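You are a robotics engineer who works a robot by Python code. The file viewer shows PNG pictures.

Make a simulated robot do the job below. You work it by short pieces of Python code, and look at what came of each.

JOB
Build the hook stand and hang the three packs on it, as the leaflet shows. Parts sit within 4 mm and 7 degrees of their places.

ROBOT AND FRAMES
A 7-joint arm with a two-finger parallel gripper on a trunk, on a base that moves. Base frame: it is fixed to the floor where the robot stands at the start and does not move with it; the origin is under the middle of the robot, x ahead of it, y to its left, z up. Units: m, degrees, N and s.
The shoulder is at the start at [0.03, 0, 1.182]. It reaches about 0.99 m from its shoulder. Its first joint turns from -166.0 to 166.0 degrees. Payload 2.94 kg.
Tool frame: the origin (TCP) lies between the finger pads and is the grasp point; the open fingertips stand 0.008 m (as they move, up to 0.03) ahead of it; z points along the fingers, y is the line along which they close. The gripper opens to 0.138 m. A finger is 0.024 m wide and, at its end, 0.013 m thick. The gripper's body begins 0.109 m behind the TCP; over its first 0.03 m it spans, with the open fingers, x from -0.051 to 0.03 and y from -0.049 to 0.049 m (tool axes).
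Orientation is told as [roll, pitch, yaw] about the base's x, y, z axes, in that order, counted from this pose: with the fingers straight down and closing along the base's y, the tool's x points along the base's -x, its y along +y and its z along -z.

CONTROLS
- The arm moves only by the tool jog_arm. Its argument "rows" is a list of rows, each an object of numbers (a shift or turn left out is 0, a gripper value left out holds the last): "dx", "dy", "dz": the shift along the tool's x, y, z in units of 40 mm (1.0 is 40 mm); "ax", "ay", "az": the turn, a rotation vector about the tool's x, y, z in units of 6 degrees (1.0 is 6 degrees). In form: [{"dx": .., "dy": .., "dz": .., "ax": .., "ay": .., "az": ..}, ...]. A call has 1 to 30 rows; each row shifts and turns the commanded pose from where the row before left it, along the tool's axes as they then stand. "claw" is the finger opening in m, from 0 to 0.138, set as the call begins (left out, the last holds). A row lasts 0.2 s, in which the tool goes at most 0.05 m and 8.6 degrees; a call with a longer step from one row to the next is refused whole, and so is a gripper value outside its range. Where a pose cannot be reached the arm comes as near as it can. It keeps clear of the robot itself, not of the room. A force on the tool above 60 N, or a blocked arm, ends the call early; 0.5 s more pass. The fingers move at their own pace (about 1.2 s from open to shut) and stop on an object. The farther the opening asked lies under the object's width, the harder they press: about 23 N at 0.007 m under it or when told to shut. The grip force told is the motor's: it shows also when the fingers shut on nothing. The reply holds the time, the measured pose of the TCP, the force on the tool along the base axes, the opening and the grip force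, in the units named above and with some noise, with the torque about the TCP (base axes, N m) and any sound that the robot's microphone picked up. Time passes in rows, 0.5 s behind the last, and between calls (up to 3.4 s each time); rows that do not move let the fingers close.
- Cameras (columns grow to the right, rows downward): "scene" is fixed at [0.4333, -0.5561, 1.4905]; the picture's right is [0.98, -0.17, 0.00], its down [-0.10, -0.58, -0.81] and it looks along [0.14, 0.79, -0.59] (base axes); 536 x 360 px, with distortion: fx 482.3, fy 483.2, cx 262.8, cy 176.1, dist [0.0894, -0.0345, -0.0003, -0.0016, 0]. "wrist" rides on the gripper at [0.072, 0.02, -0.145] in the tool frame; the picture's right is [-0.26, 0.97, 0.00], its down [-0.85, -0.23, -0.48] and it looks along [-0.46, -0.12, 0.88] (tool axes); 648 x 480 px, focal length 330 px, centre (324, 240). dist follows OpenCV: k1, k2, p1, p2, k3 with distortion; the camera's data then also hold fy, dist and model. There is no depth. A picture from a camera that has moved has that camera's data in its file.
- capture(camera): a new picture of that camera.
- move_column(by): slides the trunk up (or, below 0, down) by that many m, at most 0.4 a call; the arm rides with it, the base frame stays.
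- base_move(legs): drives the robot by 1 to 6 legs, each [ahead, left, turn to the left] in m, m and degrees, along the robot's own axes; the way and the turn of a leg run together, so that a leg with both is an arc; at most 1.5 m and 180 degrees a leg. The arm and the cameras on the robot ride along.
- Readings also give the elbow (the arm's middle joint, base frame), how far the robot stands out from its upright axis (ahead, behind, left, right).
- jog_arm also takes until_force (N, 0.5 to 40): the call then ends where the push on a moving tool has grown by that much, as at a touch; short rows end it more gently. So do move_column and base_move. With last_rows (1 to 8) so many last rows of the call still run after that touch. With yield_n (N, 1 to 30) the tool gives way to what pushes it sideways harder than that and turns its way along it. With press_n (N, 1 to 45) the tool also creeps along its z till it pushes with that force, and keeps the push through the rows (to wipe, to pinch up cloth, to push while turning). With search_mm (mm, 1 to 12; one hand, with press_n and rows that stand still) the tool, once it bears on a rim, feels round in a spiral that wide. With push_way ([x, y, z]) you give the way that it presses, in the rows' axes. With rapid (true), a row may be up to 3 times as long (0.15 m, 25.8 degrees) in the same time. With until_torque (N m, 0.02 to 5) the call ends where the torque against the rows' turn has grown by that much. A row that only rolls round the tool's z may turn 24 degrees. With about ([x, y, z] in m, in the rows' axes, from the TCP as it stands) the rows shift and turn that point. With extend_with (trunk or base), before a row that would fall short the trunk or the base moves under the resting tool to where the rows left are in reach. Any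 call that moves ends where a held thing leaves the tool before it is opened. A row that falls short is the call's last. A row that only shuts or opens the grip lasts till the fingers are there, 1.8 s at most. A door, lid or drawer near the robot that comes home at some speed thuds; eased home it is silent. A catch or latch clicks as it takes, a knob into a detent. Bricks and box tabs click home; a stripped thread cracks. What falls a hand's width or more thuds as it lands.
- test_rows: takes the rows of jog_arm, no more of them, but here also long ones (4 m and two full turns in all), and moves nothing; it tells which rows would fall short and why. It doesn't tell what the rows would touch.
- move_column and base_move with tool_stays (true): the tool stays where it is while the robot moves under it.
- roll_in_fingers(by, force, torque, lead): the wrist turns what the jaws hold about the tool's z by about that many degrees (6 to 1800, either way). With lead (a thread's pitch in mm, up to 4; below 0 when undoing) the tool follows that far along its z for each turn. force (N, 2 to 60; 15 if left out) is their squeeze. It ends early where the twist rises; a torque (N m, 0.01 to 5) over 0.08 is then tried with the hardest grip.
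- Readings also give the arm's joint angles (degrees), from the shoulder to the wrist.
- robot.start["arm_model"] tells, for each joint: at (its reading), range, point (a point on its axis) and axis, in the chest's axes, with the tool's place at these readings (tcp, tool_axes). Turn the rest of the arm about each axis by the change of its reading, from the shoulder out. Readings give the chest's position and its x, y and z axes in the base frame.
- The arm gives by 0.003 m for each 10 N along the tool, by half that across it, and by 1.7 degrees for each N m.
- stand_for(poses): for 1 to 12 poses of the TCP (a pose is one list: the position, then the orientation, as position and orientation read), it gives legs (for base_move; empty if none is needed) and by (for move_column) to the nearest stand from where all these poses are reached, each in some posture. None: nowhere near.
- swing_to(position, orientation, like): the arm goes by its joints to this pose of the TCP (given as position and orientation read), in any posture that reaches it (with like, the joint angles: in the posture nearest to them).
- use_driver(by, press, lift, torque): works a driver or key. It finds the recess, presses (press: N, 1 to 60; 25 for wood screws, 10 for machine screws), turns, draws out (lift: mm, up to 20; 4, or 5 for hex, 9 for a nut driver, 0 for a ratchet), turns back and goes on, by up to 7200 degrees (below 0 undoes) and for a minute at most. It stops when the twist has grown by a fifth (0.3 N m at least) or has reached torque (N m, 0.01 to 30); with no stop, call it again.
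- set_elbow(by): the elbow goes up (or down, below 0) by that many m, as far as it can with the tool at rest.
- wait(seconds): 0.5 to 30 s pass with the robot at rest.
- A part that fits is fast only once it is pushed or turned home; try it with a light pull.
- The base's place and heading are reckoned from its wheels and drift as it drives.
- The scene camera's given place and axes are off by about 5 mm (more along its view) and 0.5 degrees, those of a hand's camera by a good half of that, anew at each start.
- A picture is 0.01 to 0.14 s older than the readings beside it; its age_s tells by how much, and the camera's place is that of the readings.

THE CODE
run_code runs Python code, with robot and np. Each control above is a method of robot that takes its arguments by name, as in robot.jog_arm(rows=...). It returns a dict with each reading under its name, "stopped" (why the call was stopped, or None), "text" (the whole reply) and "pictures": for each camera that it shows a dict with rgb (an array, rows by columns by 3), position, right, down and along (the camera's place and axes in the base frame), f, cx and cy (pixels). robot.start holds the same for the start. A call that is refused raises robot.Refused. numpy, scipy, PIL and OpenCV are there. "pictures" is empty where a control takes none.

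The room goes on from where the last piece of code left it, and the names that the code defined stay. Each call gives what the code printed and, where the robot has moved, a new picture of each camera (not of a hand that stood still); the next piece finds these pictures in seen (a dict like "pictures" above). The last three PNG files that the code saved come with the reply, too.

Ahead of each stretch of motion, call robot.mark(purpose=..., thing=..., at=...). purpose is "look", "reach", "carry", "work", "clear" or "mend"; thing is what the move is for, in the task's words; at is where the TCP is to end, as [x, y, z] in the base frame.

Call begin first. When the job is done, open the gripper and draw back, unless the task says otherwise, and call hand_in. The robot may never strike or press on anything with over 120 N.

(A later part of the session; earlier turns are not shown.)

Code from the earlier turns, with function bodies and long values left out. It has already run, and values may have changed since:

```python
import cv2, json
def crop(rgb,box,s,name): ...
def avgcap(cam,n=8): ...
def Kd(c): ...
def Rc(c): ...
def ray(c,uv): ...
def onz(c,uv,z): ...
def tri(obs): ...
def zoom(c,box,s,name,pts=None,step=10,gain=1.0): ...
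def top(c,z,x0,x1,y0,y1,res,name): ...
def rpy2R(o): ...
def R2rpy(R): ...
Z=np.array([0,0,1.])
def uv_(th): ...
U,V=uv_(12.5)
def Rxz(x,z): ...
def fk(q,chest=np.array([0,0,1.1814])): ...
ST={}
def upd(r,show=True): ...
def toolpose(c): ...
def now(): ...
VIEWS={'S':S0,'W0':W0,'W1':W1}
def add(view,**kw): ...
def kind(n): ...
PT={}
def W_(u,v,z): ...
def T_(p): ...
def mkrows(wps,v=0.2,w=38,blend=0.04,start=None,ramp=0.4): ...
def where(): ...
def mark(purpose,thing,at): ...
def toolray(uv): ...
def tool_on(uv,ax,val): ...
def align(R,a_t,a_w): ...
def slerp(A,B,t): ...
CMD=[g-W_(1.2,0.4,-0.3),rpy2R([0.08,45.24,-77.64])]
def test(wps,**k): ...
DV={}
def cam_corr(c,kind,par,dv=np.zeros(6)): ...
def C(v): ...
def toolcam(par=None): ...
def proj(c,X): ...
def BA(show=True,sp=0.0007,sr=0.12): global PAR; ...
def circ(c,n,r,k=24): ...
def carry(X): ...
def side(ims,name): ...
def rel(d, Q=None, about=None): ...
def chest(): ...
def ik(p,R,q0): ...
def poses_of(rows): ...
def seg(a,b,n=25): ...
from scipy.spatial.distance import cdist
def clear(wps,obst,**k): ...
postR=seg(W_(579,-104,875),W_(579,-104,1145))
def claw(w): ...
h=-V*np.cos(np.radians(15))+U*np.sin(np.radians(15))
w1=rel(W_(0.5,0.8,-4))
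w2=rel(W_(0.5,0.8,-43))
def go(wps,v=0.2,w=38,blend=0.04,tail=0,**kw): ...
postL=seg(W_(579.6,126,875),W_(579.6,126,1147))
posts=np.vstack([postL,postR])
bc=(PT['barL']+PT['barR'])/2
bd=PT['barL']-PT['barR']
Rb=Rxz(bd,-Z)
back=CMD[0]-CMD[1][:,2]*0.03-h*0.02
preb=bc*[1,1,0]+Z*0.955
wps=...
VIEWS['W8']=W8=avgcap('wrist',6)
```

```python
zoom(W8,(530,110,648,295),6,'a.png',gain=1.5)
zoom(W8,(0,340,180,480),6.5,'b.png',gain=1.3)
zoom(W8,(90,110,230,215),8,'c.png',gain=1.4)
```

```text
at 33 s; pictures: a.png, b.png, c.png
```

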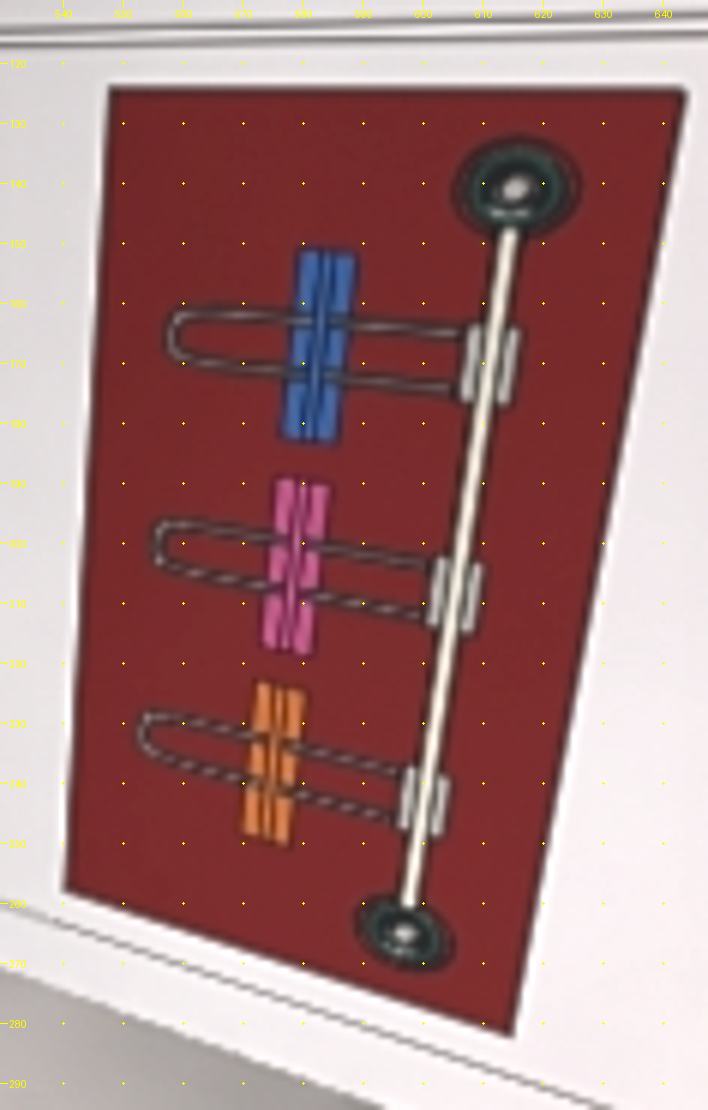

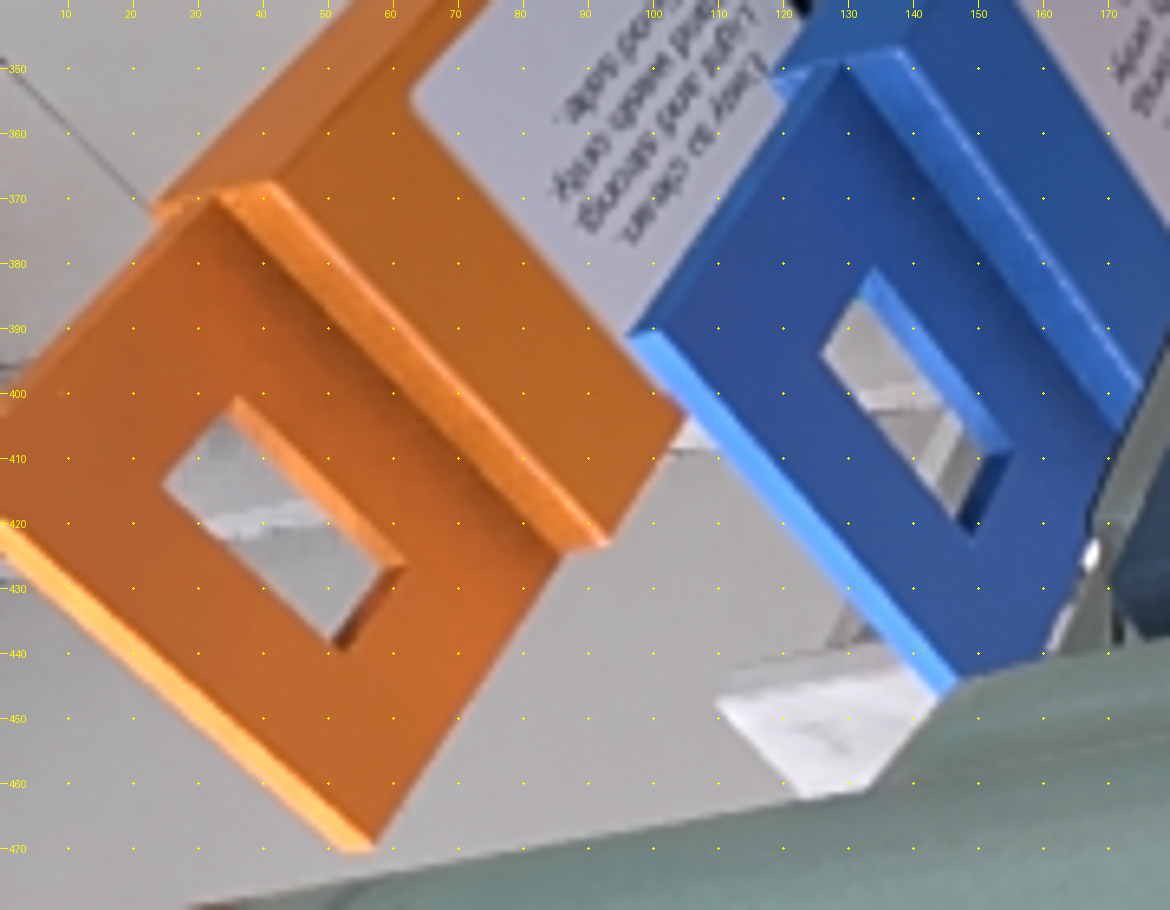

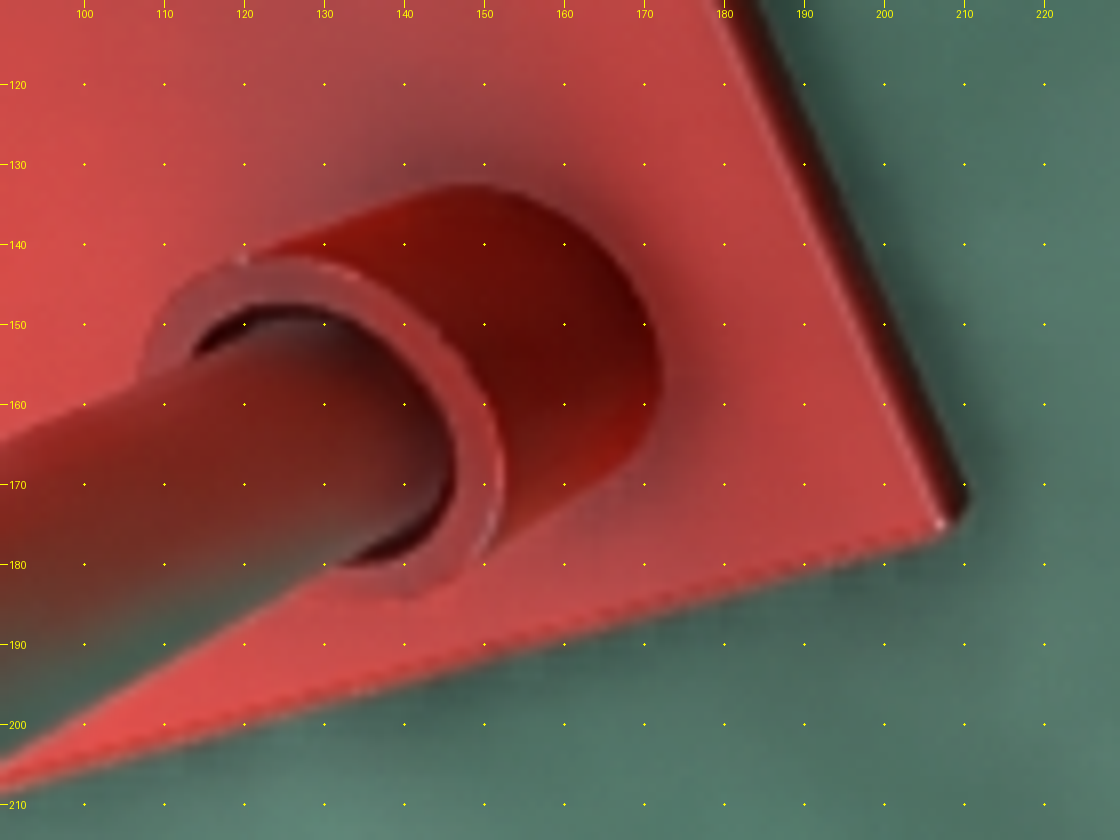

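```python
add('W8',barR=(358.9,316.9),sockR=(129.8,163.5),plFR=(207.5,175.7),orTR=(54.5,470.3),blTL=(98.3,390.7))
BA(show=['sockL','sockR','barL','barR','hdrL','hdrR','orTR','blTL','orTL','blTR','plFR'])
Hh,_=cv2.findHomography(np.array([(547.7,124.3),(643.7,124.5),(615,282),(540.3,257.8)]),np.array([(-100,140),(30,140),(30,-140),(-100,-140)],float))
for n,uv in dict(pL=(615.3,140.8),pR=(596.7,264.8),blue=(582.5,167),pink=(578.7,203.8),orange=(575,236.7),h1=(611.2,170.3),h2=(605.3,208.7),h3=(600.2,243.3),tip=(555.5,200)).items():
    print(n,cv2.perspectiveTransform(np.array([[uv]],float),Hh)[0,0].round(1))
def onu(c,uv,u):
    o,v=ray(c,uv); return o+v*(u/1e3-o@U)/(v@U)
for uv in [(285,52.5),(299.8,105),(317.5,170),(328.3,208.5),(341.8,257),(350.3,286.7)]: print('pip',T_(onz(C('W8'),uv,0.888)))
for uv in [(36,400.3),(62,426.5),(52,440),(24.3,414),(57.3,469.5),(86,424.5),(33,370)]: print('or',T_(onu(C('W8'),uv,490.7)))
for uv in [(134,380.5),(155.3,409),(149,422.5),(126,394),(101,390.3),(129,349.7)]: print('bl',T_(onu(C('W8'),uv,555.7)))
```

```text
scene [-0.7  4.8 -1. ] [ 0.25 -0.07 -0.36] hand [-0.6 -1.1  1.5] [-0.48  0.22 -0.06] sd [0.5 0.4 0.6] fing [11.9 26.9  5.8 26.8] cost 37.0
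  W0 [0.  0.  0.1] [-0.05  0.06 -0.03]
  W1 [-0.8  0.5 -0.3] [ 0.12  0.04 -0.03]
  W2 [-1.   0.5 -0.1] [ 0.02 -0.01  0.02]
  W3 [ 0.9 -0.5  0.3] [-0.02  0.    0.03]
  W4 [ 0.2 -0.3 -0.3] [-0.    0.05  0.13]
  W5 [0. 0. 0.] [0. 0. 0.]
  W6 [-0.3  0.1 -0.1] [ 0.03 -0.01  0.02]
  W7 [0.4 0.3 0.1] [-0.02 -0.04 -0.01]
  W8 [ 0.5 -0.6  0.4] [-0.05  0.   -0.07]
sockL uvz [579.5 125.8 903.1] {'S': [-0.1, 0.3], 'W0': [0.2, 0.2], 'W1': [-0.1, 0.3], 'W2': [-0.7, 0.2], 'W3': [0.1, 0.1], 'W6': [-0.0, -0.2], 'W7': [0.1, -0.1]}
sockR uvz [ 578.7 -103.5  903.7] {'S': [0.3, -0.1], 'W0': [0.1, -0.0], 'W1': [-0.1, 0.2], 'W4': [-0.2, -0.0], 'W8': [-0.0, 0.0]}
barL uvz [683.1 -39.  886. ] {'S': [0.0, -0.1], 'W0': [0.4, -0.0], 'W1': [-0.2, 0.2], 'W7': [-0.3, -0.1]}
hdrR uvz [ 736.6 -268.3  886.4] {'S': [-0.1, 0.1], 'W0': [0.1, 0.1]}
hdrL uvz [737.7 -38.8 886.2] {'S': [0.0, -0.0], 'W0': [0.3, -0.1], 'W1': [-0.1, 0.3], 'W7': [-0.3, -0.1]}
orTL uvz [ 489.3 -194.4  985.2] {'S': [0.1, -0.3], 'W0': [-0.0, 0.2], 'W1': [-0.3, -0.2], 'W4': [0.1, -0.3]}
orTR uvz [ 489.  -249.9  985. ] {'S': [-0.2, 0.7], 'W1': [0.2, 0.2], 'W4': [0.3, 0.1], 'W8': [-0.3, -0.1]}
blTL uvz [ 553.9 -194.8  984.4] {'S': [-0.3, -0.4], 'W0': [-0.3, -0.3], 'W1': [0.2, -0.0], 'W8': [0.2, 0.1]}
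blTR uvz [ 553.1 -249.9  986. ] {'S': [-0.0, 0.2], 'W0': [0.2, 0.5], 'W1': [-0.0, -0.4]}
plFR uvz [ 607.8 -127.9  875. ] {'W1': [0.3, -0.0], 'W0': [0.2, -0.4], 'W4': [-0.1, 0.3], 'W8': [0.3, -0.0]}
barR uvz [ 682.6 -268.1  886.4] {'W1': [-0.2, 0.1], 'S': [0.3, -0.3], 'W4': [-0.2, -0.2], 'W8': [-0.1, 0.0]}
pL [ -0.2 115.2]
pR [  -0.6 -115.5]
blue [-40.1  68.6]
pink [-39.9  -0.2]
orange [-40.2 -68.4]
h1 [ 0.2 67.7]
h2 [-0.1 -0.5]
h3 [ -0.1 -68.9]
tip [-78.5  -0.8]
pip [683.3 -72.2 888. ]
pip [ 683.3 -100.1  888. ]
pip [ 682.9 -140.3  888. ]
pip [ 682.8 -168.   888. ]
pip [ 682.7 -207.7  888. ]
pip [ 682.8 -235.5  888. ]
or [ 490.7 -209.5  966.9]
or [ 490.7 -235.   967.2]
or [ 490.7 -234.8  975.8]
or [ 490.7 -209.6  975.6]
or [ 490.7 -250.1  984.7]
or [ 490.7 -249.5  956.8]
or [ 490.7 -195.   956.8]
bl [ 555.7 -209.5  967. ]
bl [ 555.7 -234.8  967.6]
bl [ 555.7 -235.   976. ]
bl [ 555.7 -209.5  975.8]
bl [ 555.7 -194.5  984.7]
bl [ 555.7 -194.7  957.6]
at 33 s; pictures: none, as the robot has not moved
```

```python
def comp(p,R):
    # commanded pose that puts the measured pose at (p,R), given the present tracking offset
    pm,Rm=now(); return (np.array(p)+CMD[0]-pm, R@Rm.T@CMD[1])
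bc=(PT['barL']+PT['barR'])/2
gb=comp(bc*[1,1,0]+Z*0.9005-DV['W8'][:3],Rb)
mark('reach','crossbar',gb[0])
go([gb],v=0.1,claw=0.026)
VIEWS['W9']=W9=avgcap('wrist',4)
if not ST['r']['stopped'] and np.linalg.norm(ST['r']['force'])<4:
    claw(0.0); pg,Rg=where(); W9b=avgcap('wrist',4)
    side([zoom(W9,(240,0,440,420),2.8,'a.png',step=20),zoom(W9b,(240,0,440,420),2.8,'a.png',step=20)],'a.png')
```

```text
time_s: 34.7 | position: [0.702, -0.0001, 0.9005] | orientation: [-0.2, 0.0, -77.3] | force: [0.2, 0.8, 0.0] | torque: [-0.01, 0.03, 0.0] | grip_width: 0.0258 | gripper_force: 0.0 | joint angles: [0.8, 43.6, 1.3, 96.8, -1.6, 39.9, 78.6] | joints allow a turn about the tool's z of: [140.0, -290.0] | chest position: [0.1507, -0.0003, 1.1832] | STOPPED: None
tcp uvz [ 684.3 -152.8  901.6] rpy [ -0.22  -0.12 -77.24]
   miss [ 0.6  0.3 -0.6] rows 5
time_s: 35.4 | position: [0.7017, -0.0002, 0.9003] | orientation: [0.2, -0.3, -77.4] | force: [-0.2, -0.1, -0.7] | mean force: [-0.47, -0.25, 0.02] | torque: [0.04, 0.0, -0.03] | grip_width: 0.0053 | gripper_force: 21.7 | joint angles: [0.7, 43.3, 1.2, 97.3, -1.6, 39.1, 78.8] | joints allow a turn about the tool's z of: [140.0, -290.0] | chest position: [0.1507, -0.0003, 1.1832] | STOPPED: None
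tcp uvz [ 684.9 -154.   901.8] rpy [  0.21  -0.36 -77.35]
at 35 s; pictures: scene, wrist, a.png
```

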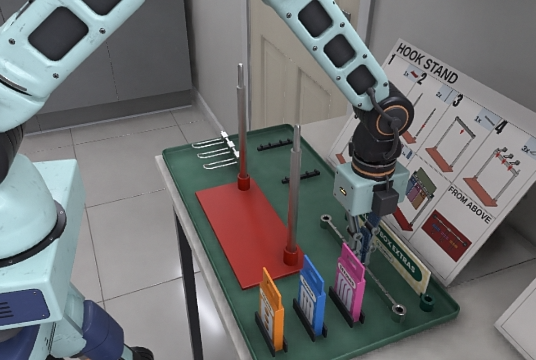

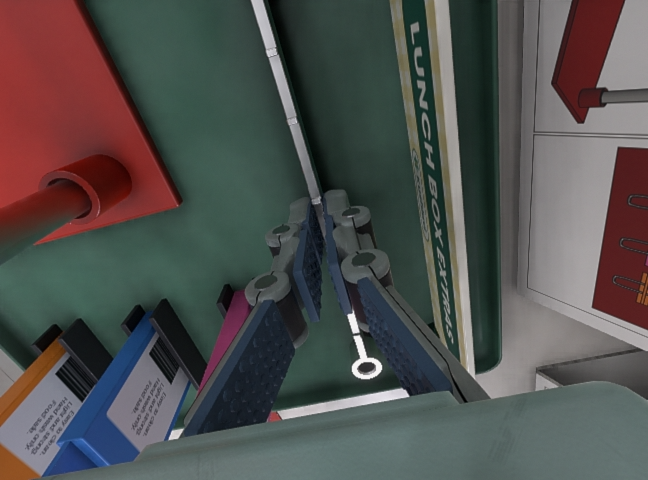

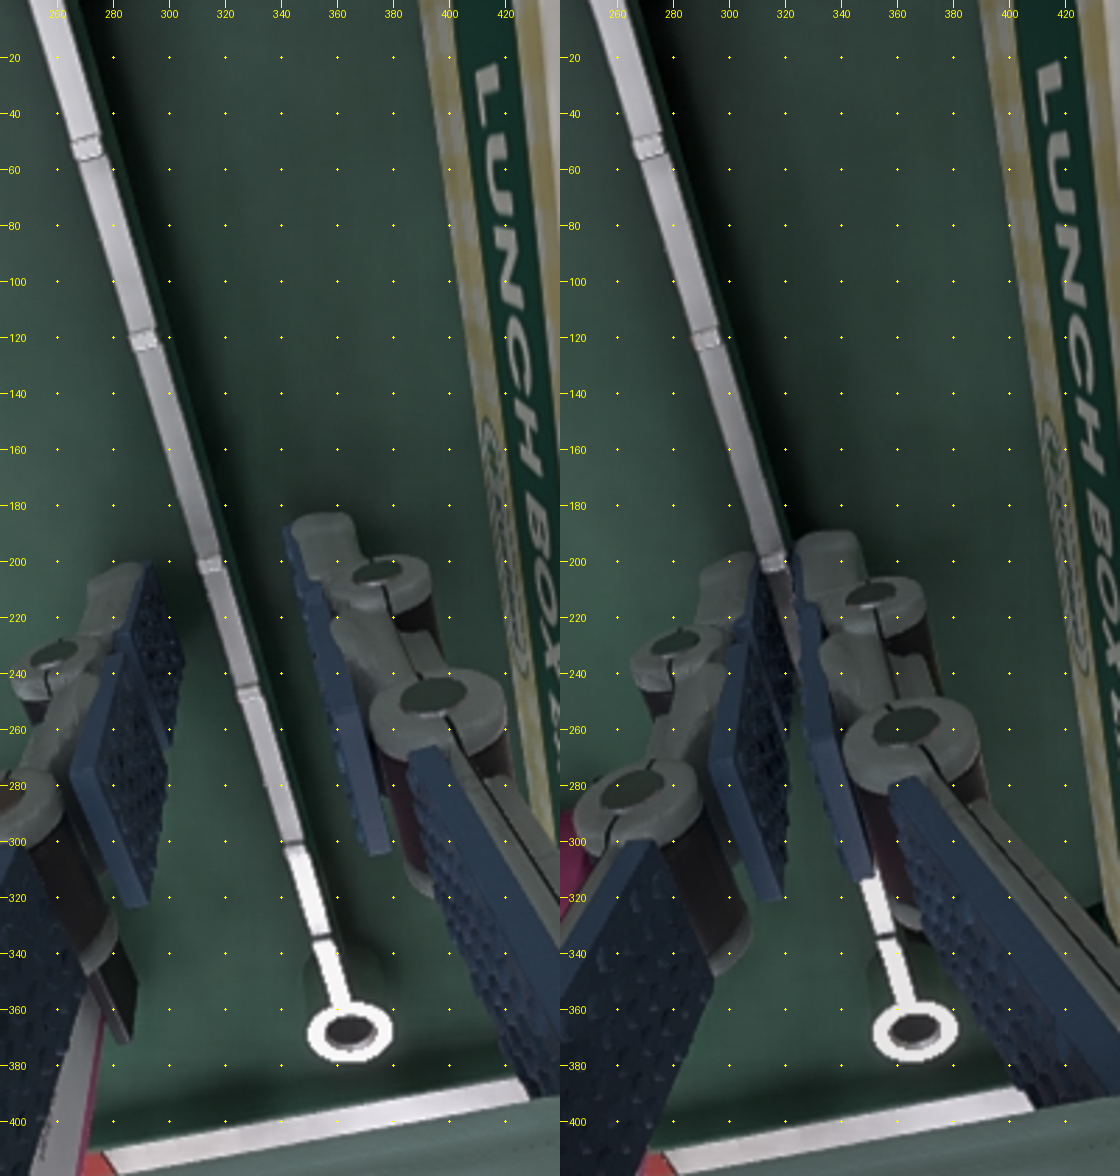

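```python
VIEWS['W9']=W9b
def to_tool(X,p,R): return (np.asarray(X)-p)@R
eR=to_tool(onz(C('W9'),(366.6,367.3),0.8862),pg,Rg); print(eR*1e3)
pp=[to_tool(onz(C('W9'),uv,0.888),pg,Rg) for uv in [(271,52),(291.8,120.7),(315.5,200)]]; print(np.array(pp)*1e3)
print(to_tool([PT['barL'],PT['barR']],pg,Rg)*1e3)
bx=(pp[0]+Rg.T@(-Z*0.0018)-eR); bx/=np.linalg.norm(bx); print(bx)
Bt=Rxz(bx,[0,0,1])      # the bar's frame in the tool
bct=eR+bx*0.1147
sd_=PT['sockL']-PT['sockR']; sd_[2]=0; Rs=Rxz(sd_,-Z); sc=(PT['sockL']+PT['sockR'])/2*[1,1,0]
Rt=Rs@Bt.T; tgt=sc+Z*(1.1465+0.010+0.018)-Rt@bct
print(T_(tgt),R2rpy(Rt))
wps=[(CMD[0]+Z*0.11,CMD[1]),(W_(668,-20,1200),Rt),(tgt+Z*0.018,Rt),(tgt,Rt)]
for p,R in poses_of(mkrows(wps,start=tuple(CMD))): print(T_(p),round(1e3*cdist(seg(p+R@(eR+[0,0,.018]),p+R@(eR+bx*.23+[0,0,.018]),100),posts).min()))
test(wps)
mark('carry','crossbar',tgt)
go(wps)
VIEWS['W10']=W10=avgcap('wrist',6); S10=avgcap('scene',10)
zoom(W10,(310,290,420,410),8,'a.png',gain=1.1)
side([zoom(S10,(222,35,262,95),14,'b.png',step=5,gain=1.2),zoom(S10,(278,95,318,160),14,'b.png',step=5,gain=1.2)],'b.png')
```

```text
[-115.3505    0.1593   16.3066]
[[81.0113  0.0143 13.2757]
 [53.0703  0.0527 13.4509]
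 [13.4772 -0.044  13.6986]]
[[ 115.1098   -1.497    15.1048]
 [-113.9955   -2.604    16.0764]]
[ 1.     -0.0008 -0.0063]
[ 579.1   11.8 1190.1] [  0.       0.     -77.7566]
[ 683.6 -153.1  911.7] 105
[ 683.6 -153.1  940. ] 105
[ 683.6 -153.   977.8] 105
[ 682.8 -146.3 1013.4] 104
[ 680.9 -129.3 1045.7] 102
[ 678.3 -107.5 1076.5] 99
[ 675.7  -85.7 1107.2] 97
[ 673.2  -63.9 1138. ] 94
[ 670.6  -42.1 1168.8] 91
[ 659.6  -22.7 1192.5] 81
[ 633.    -7.5 1203.1] 59
[ 597.6    5.2 1206.4] 33
[ 579.1   11.8 1199.5] 20
[ 579.1   11.8 1190.1] 10
14 every row is in reach
time_s: 38.7 | position: [0.5638, 0.1363, 1.1891] | orientation: [0.0, 0.2, -77.2] | force: [-1.1, 0.1, -1.6] | torque: [0.02, 0.0, 0.0] | grip_width: 0.0047 | gripper_force: 21.7 | joint angles: [-13.1, 4.8, 7.0, 103.6, -0.3, 71.6, 97.4] | joints allow a turn about the tool's z of: [70.0, -270.0] | chest position: [0.1508, -0.0002, 1.1829] | STOPPED: None
tcp uvz [ 577.9   10.6 1188.9] rpy [ -0.01   0.25 -77.36]
   miss [-1.2 -1.3 -1.2] rows 14
at 39 s; pictures: scene, wrist, a.png, b.png
```

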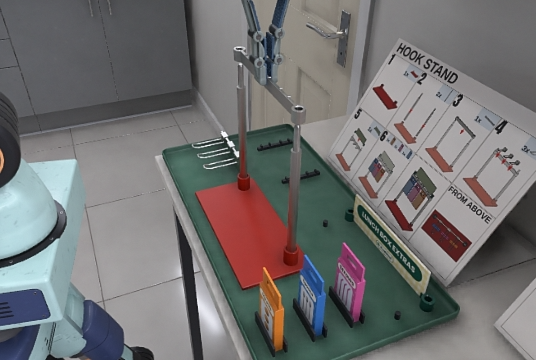

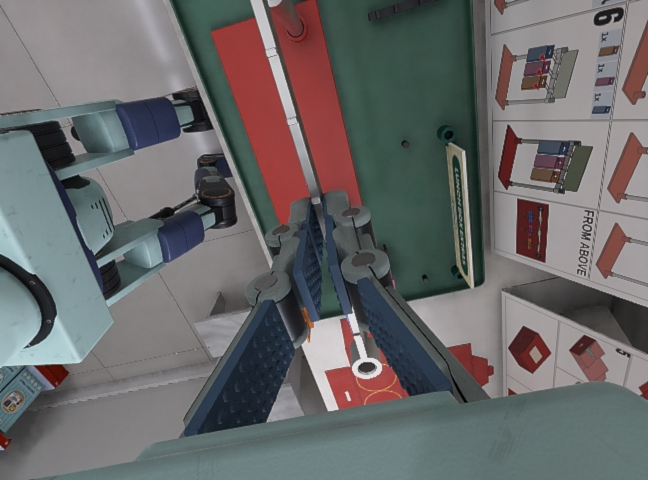

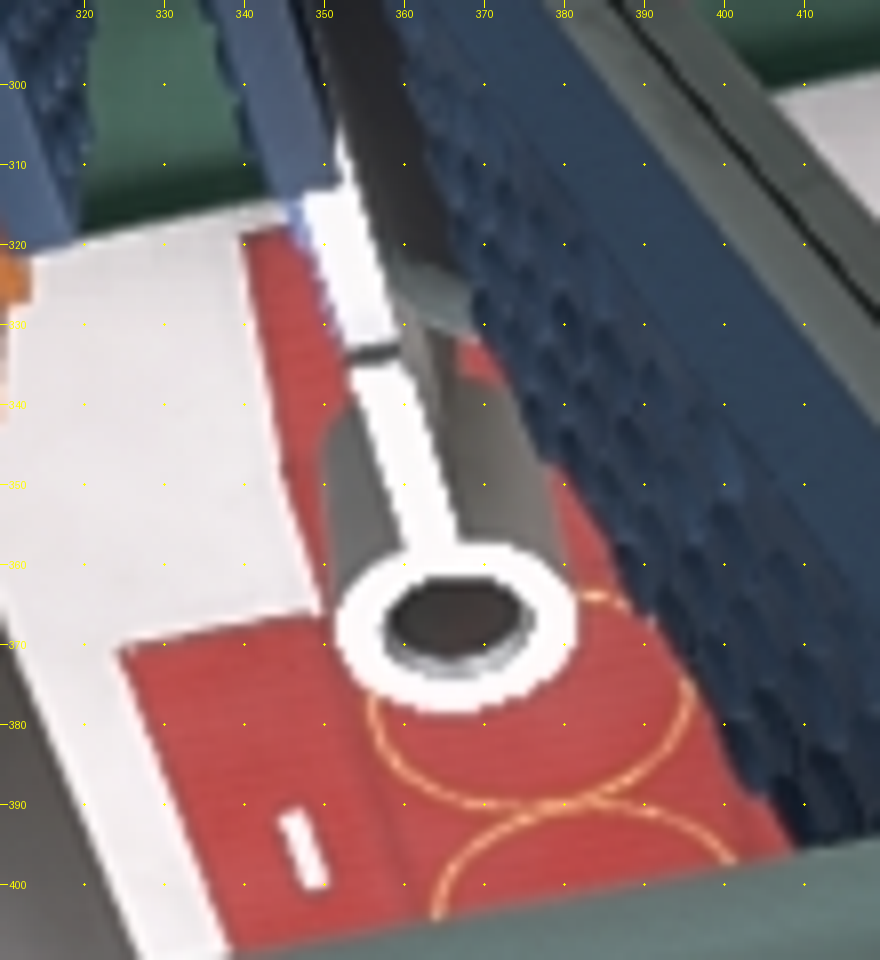

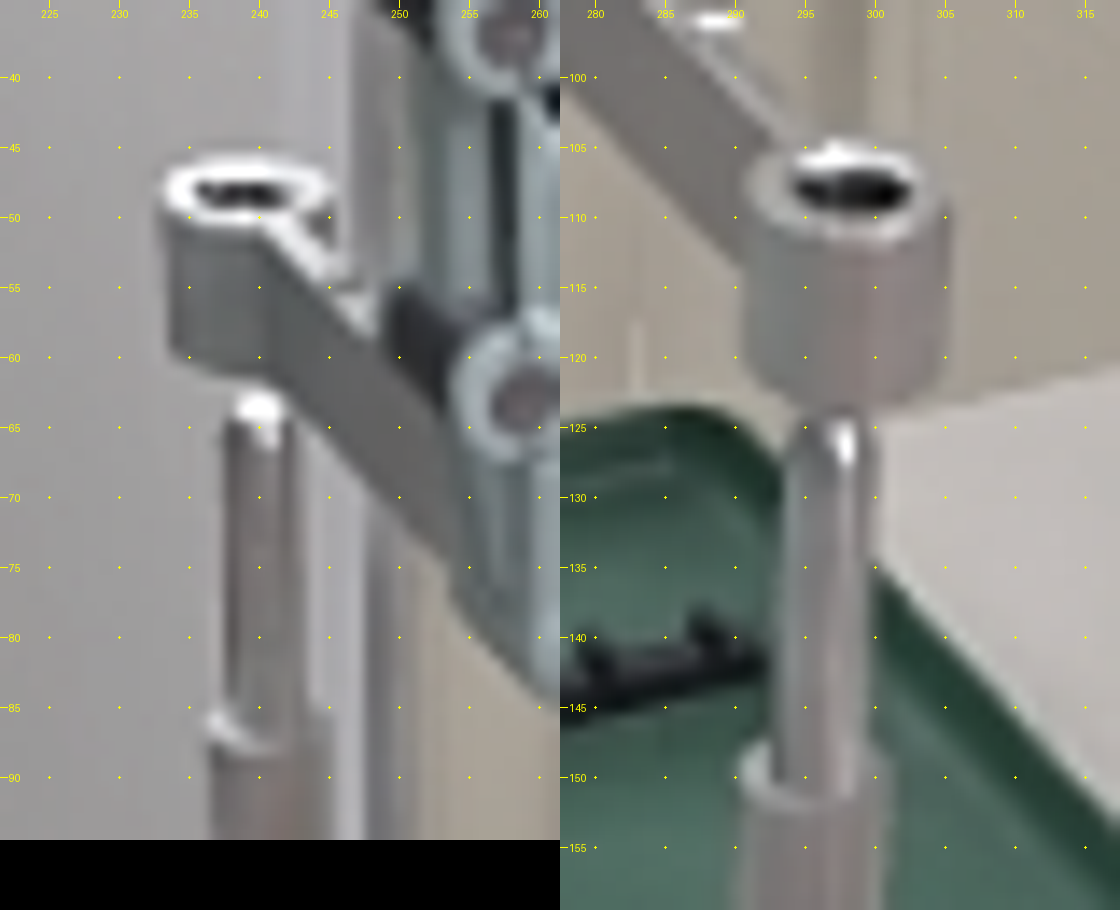

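```python
zoom(W10,(200,0,340,70),8,'a.png',gain=1.4)
zoom(W10,(390,110,500,300),6,'b.png',gain=1.4)
p10,R10=toolpose(W10)
ER=p10+R10@eR; EL=p10+R10@(eR+bx*0.2294)
print('model',T_(ER),T_(EL),proj(C('S'),[ER,EL]))
X,r_=tri([(C('S'),(298.2,108.1)),(C('W10'),(366.6,367.6))]); print(T_(X),r_)
for k in('sockL','sockR'): print(k,proj(C('S'),[PT[k]*[1,1,0]+Z*z for z in (1.1035,1.1465,1.173)]))
```

```text
model [ 578.3 -104.7 1172.1] [ 577.6  124.7 1174.5] [[297.6662 108.6287]
 [238.3363  48.4547]]
[ 578.7 -104.6 1172.7] [[-0.3, 0.1], [0.6, 0.2]]
sockL [[240.3724  86.2015]
 [239.6622  63.5881]
 [239.196   48.9068]]
sockR [[295.4842 150.0409]
 [296.7308 124.4049]
 [297.5541 107.5943]]
at 39 s; pictures: a.png, b.png
```

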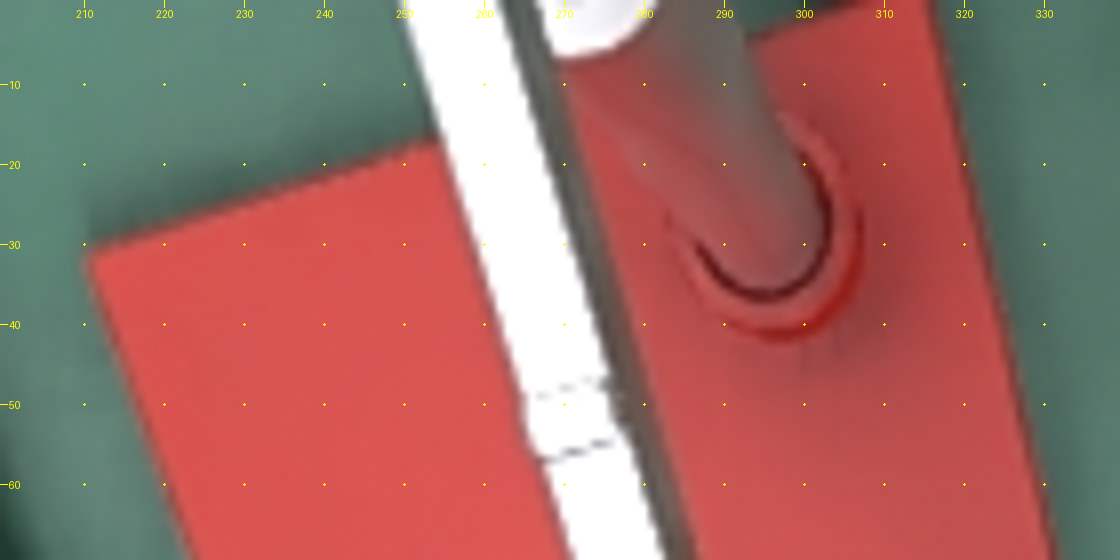

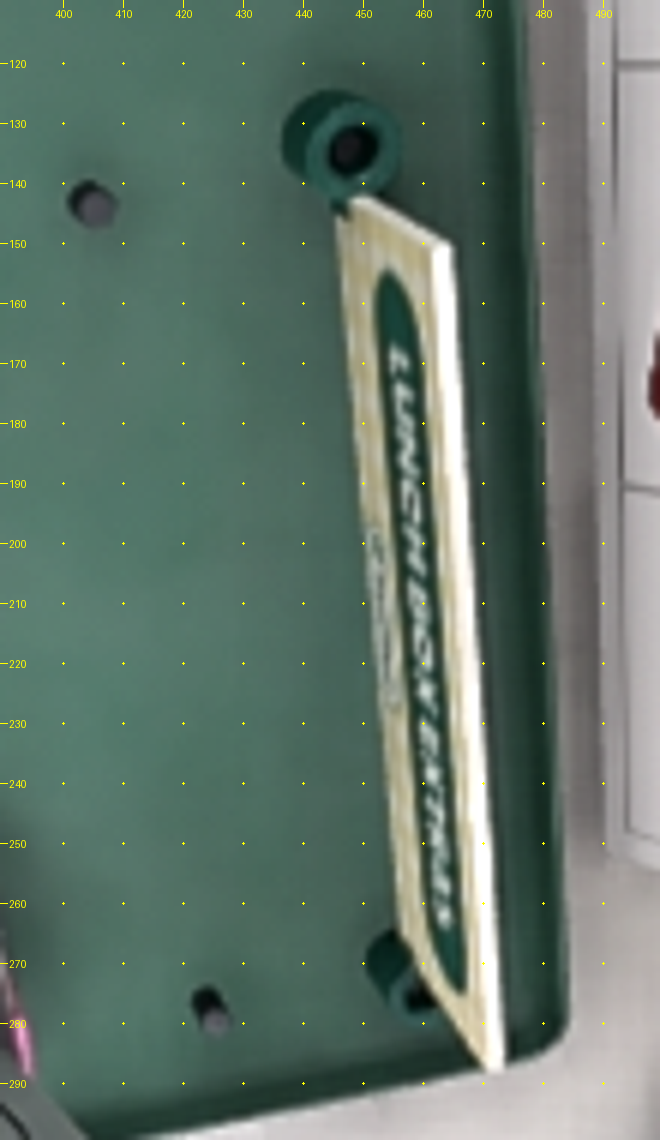

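```python
def two_point(a0,b0,a1,b1):
    d0=(a0-b0)/np.linalg.norm(a0-b0); d1=(a1-b1)/np.linalg.norm(a1-b1)
    return rel((a1+b1-a0-b0)/2,align(np.eye(3),d0,d1),(a0+b0)/2)
w1=two_point(W_(578.2,124.7,1174.6),W_(578.7,-104.6,1172.7),W_(579.5,125.8,1168),W_(578.7,-103.5,1168))
w2=(w1[0]-Z*0.051,w1[1])
mark('carry','crossbar',w2[0]+Z*0.005)
go([w1,w2],v=0.025,blend=0.002,until_force=7)
S11=avgcap('scene',6)
side([zoom(S11,(222,45,262,105),14,'b.png',step=5,gain=1.2),zoom(S11,(278,105,318,170),14,'b.png',step=5,gain=1.2)],'b.png')
```

```text
time_s: 42.0 | position: [0.5641, 0.1376, 1.1396] | orientation: [0.0, -0.3, -77.7] | force: [-0.3, -0.1, 0.6] | torque: [-0.01, -0.01, 0.05] | grip_width: 0.0047 | gripper_force: 22.2 | joint angles: [-13.5, 7.3, 7.0, 109.2, -1.2, 63.7, 98.8] | joints allow a turn about the tool's z of: [70.0, -270.0] | chest position: [0.1507, -0.0003, 1.1829] | stopped in row 14: the force on the tool changed by as much as was asked; the commanded pose now lies on the row's line, as far along as the tool got | STOPPED: stopped in row 14: the force on the tool changed by as much as was asked; the commanded pose now lies on the row's line, as far along as the tool got
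tcp uvz [ 579.4   11.6 1139.8] rpy [ -0.08  -0.22 -77.78]
   miss [-0.3 -1.5  6.4] rows 14
at 42 s; pictures: scene, wrist, b.png
```

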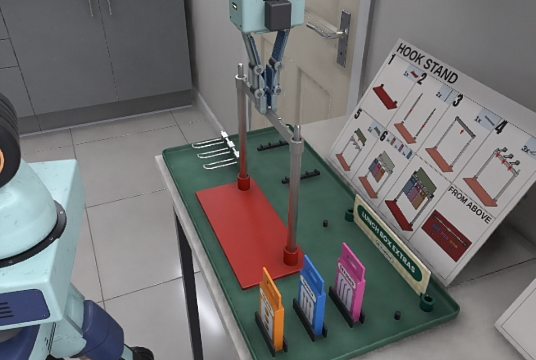

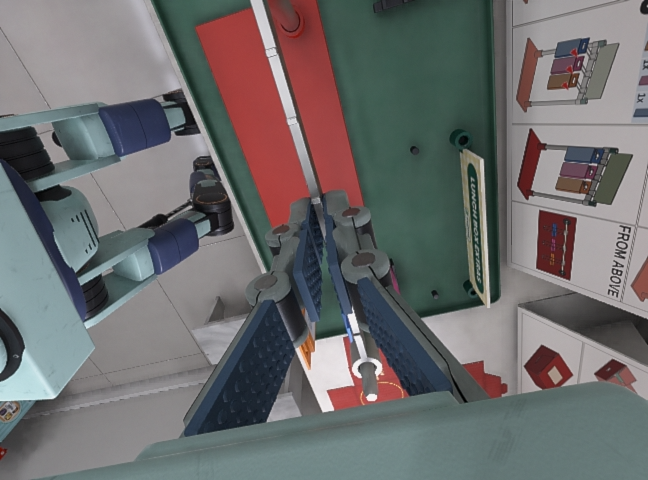

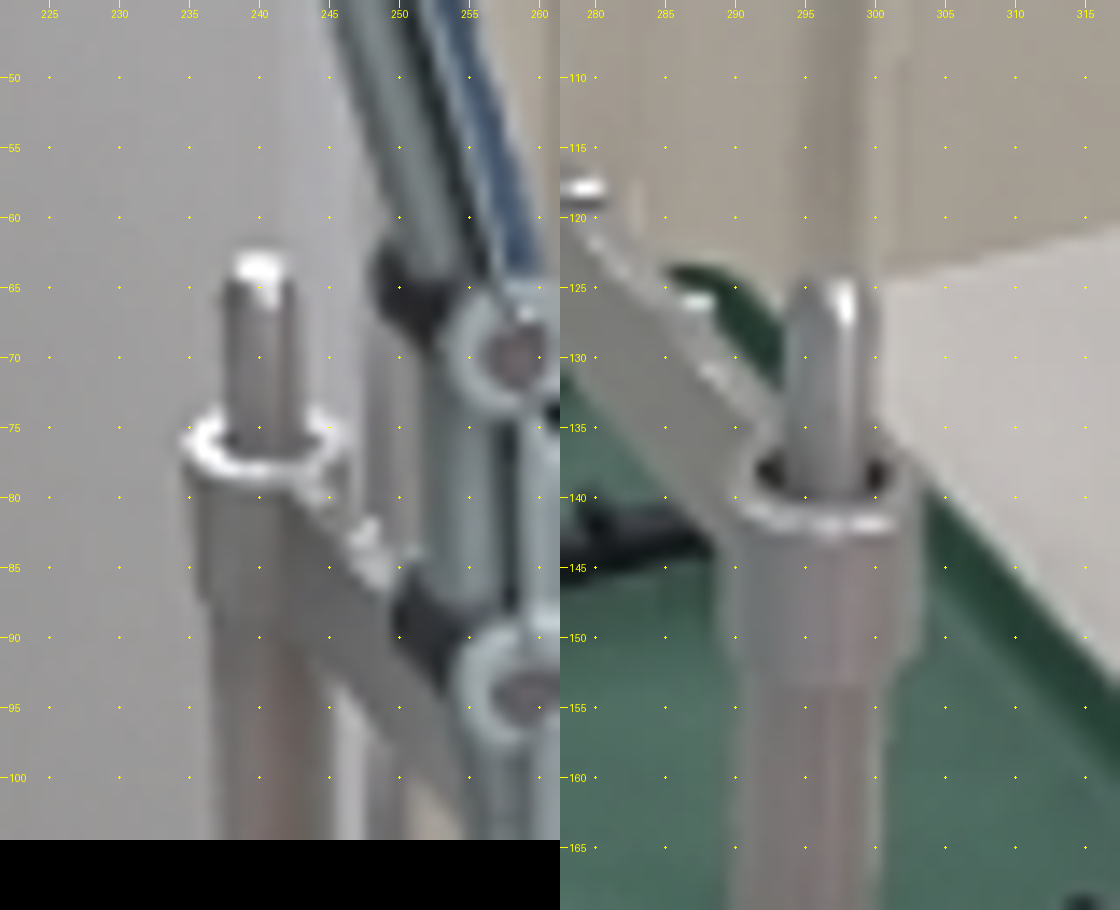

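```python
mark('work','crossbar',CMD[0])
go([rel(W_(0,0,-3.5))],v=0.02,tail=2)
pbar,Rbar=now()
def t3(name,**o):
    X,r_=tri([(C(v),uv) for v,uv in o.items()]); print(name,T_(X),r_); return X
t3('top FL',W3=(137.2,189.7),W6=(53.5,266),W2=(189.5,181.3))
t3('top BL',W3=(155.6,184.4),W6=(72,261.5),W2=(203.8,177.5))
t3('top BR',W3=(157.3,220.8),W6=(76,302),W2=(206.2,204.5))
t3('top FR',W3=(137.7,225.6),W6=(57.2,305.3),W2=(191.6,208.3))
t3('leg topR',W3=(160.3,223.5),W6=(81,301.5))
t3('leg botL',W3=(180.5,198.5),W6=(105.5,262.5))
t3('leg botR',W3=(182.7,232),W6=(110,299))
t3('bend R',W3=(66,253.3),W2=(132.5,229.8),W0=(564.3,108))
t3('bend L',W3=(66.5,229.5),W2=(131.5,212),W0=(579.3,101.5))
t3('root R',S=(236.3,161.7),W0=(572.3,155))
t3('root L',S=(233.7,157.9),W0=(586.3,148.3))
t3('rack F',W3=(149.6,246.8),W6=(71.7,326.6),W2=(200.4,223.7))
t3('rack B',W3=(157.1,245),W6=(79.3,325.3),W2=(206.3,222.2))
print(T_(PT['hk1tip']),T_(PT['hk1']),T_(PT['hk2']),T_(PT['hk3']))
```

```text
time_s: 42.8 | position: [0.564, 0.1375, 1.1396] | orientation: [0.1, -0.3, -77.7] | force: [0.4, 2.3, 7.2] | mean force: [0.67, 1.6, 7.17] | torque: [0.01, 0.01, 0.02] | grip_width: 0.0047 | gripper_force: 21.5 | joint angles: [-13.5, 7.2, 7.0, 109.3, -1.2, 63.5, 98.7] | joints allow a turn about the tool's z of: [70.0, -270.0] | chest position: [0.1503, -0.0002, 1.183] | STOPPED: None
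tcp uvz [ 578.9   12.4 1139.8] rpy [  0.11  -0.25 -77.81]
   miss [-0.8 -0.6  3.4] rows 4
top FL [588.5 210.  908.2] [[-0.3, 0.1], [-0.4, -0.3], [0.4, 0.2]]
top BL [599.9 209.9 908.3] [[-0.1, 0.1], [-0.4, -0.2], [0.3, 0.1]]
top BR [599.8 188.1 908.3] [[-0.3, 0.1], [-0.0, -0.1], [0.2, 0.0]]
top FR [587.9 188.7 907.6] [[-0.0, 0.2], [0.0, -0.0], [0.0, -0.1]]
leg topR [598.9 188.2 904.3] [[0.0, 0.0], [-0.0, -0.0]]
leg botL [601.7 209.7 887.7] [[0.2, 0.1], [-0.2, -0.1]]
leg botR [601.5 187.9 887.4] [[0.2, 0.1], [-0.2, -0.1]]
bend R [529.3 190.9 893.6] [[-0.1, 0.1], [0.2, 0.2], [0.2, -0.1]]
bend L [529.6 206.1 894.6] [[-0.5, -0.0], [0.3, -0.1], [-0.1, 0.0]]
root R [588.2 189.8 895.3] [[0.0, -0.0], [0.0, 0.0]]
root L [587.9 206.  895.1] [[-0.1, 0.1], [0.1, 0.2]]
rack F [592.5 176.2 905. ] [[-0.2, 0.1], [-0.1, -0.1], [0.2, 0.1]]
rack B [597.1 176.  905.2] [[0.0, 0.0], [-0.3, -0.1], [0.2, 0.1]]
[517.3 199.2 896.5] [594.  199.  907.9] [594.3 243.8 908.1] [594.4 288.6 908.1]
at 43 s; pictures: scene, wrist
```

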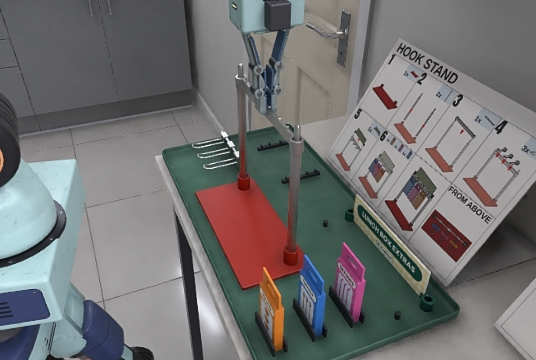

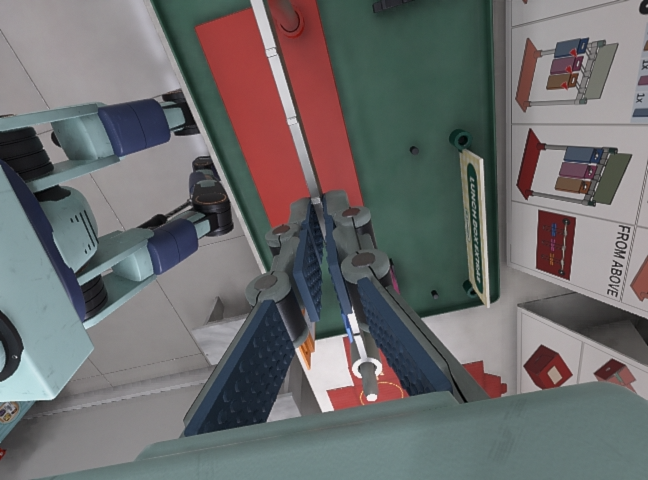

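```python
Rh=Rxz(V,-Z)
preh=W_(594.4,288.6,955)
wps=[(CMD[0]*[1,1,0]+Z*1.2,CMD[1]),(W_(590,215,1200),Rh),(W_(594.4,288.6,1060),Rh),(preh,Rh)]
clear(wps,posts,blend=[0.025,0.06,0.05,0]); test(wps)
mark('clear','crossbar',wps[0][0])
claw(0.03)
mark('reach','first hook',preh)
go(wps,blend=[0.025,0.06,0.05,0])
VIEWS['W12']=W12=avgcap('wrist',6); S12=avgcap('scene',6)
zoom(W12,(180,140,400,340),5.5,'a.png',gain=1.1)
```

```text
[ 579.7   13.  1145.8] [-14.   7.   7. 109.  -1.  65.  99.] fore 293 wrist 155 cam 150 fing 113
[ 579.7   13.  1174.2] [-14.   5.   7. 105.  -1.  69.  99.] fore 319 wrist 176 cam 177 fing 113
[ 580.4   26.7 1198.3] [-15.   5.   8. 102.  -1.  73. 101.] fore 338 wrist 188 cam 199 fing 102
[ 582.2   62.7 1200. ] [-18.   6.  10. 100.  -2.  74. 106.] fore 331 wrist 174 cam 199 fing 68
[ 584.2  100.5 1200. ] [-21.   8.  12.  98.  -2.  74. 111.] fore 326 wrist 164 cam 205 fing 36
[ 586.1  138.2 1200. ] [-24.  11.  14.  94.  -3.  75. 116.] fore 325 wrist 163 cam 217 fing 29
[ 588.   175.  1198.4] [-27.  14.  16.  91.  -4.  76. 121.] fore 327 wrist 168 cam 232 fing 55
[ 589.6  206.  1187.3] [-30.  17.  17.  89.  -5.  75. 125.] fore 323 wrist 170 cam 242 fing 82
[ 591.   230.7 1165.7] [-32.  20.  17.  88.  -6.  73. 128.] fore 309 wrist 166 cam 243 fing 105
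[ 592.1  249.5 1134.3] [-34.  23.  17.  89.  -7.  69. 130.] fore 287 wrist 157 cam 238 fing 124
[ 593.1  267.1 1100.8] [-36.  27.  17.  90.  -8.  65. 133.] fore 266 wrist 155 cam 237 fing 142
[ 593.9  280.7 1066.4] [-38.  30.  17.  90. -10.  61. 135.] fore 245 wrist 158 cam 238 fing 155
[ 594.3  287.6 1030.3] [-39.  33.  16.  92. -11.  57. 136.] fore 222 wrist 162 cam 238 fing 162
[594.4 288.6 992.8] [-39.  36.  16.  93. -12.  52. 137.] fore 197 wrist 163 cam 237 fing 163
[594.4 288.6 964.4] [-40.  39.  15.  94. -13.  49. 137.] fore 179 wrist 163 cam 237 fing 163
[594.4 288.6 955. ] [-40.  40.  15.  94. -13.  48. 138.] fore 174 wrist 163 cam 237 fing 163
16 every row is in reach
time_s: 44.0 | position: [0.564, 0.1376, 1.1396] | orientation: [0.0, -0.3, -77.7] | force: [0.4, -0.4, 1.0] | mean force: [0.18, 0.21, 0.23] | torque: [0.0, 0.03, -0.03] | grip_width: 0.0303 | gripper_force: 0.0 | joint angles: [-13.5, 7.3, 7.0, 109.2, -1.2, 63.7, 98.8] | joints allow a turn about the tool's z of: [70.0, -270.0] | chest position: [0.1507, -0.0003, 1.1829] | STOPPED: None
time_s: 47.7 | position: [0.5167, 0.4083, 0.9544] | orientation: [0.0, 0.2, -77.3] | force: [0.4, 0.4, 0.2] | torque: [0.03, -0.02, 0.0] | grip_width: 0.0303 | gripper_force: 0.0 | joint angles: [-40.0, 39.5, 14.5, 94.6, -12.5, 47.3, 137.1] | joints allow a turn about the tool's z of: [90.0, -340.0] | chest position: [0.1507, -0.0003, 1.1827] | STOPPED: None
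tcp uvz [592.1 287.2 955.8] rpy [  0.1    0.14 -77.21]
   miss [-2.3 -1.4  0.8] rows 16
at 48 s; pictures: scene, wrist, a.png
```

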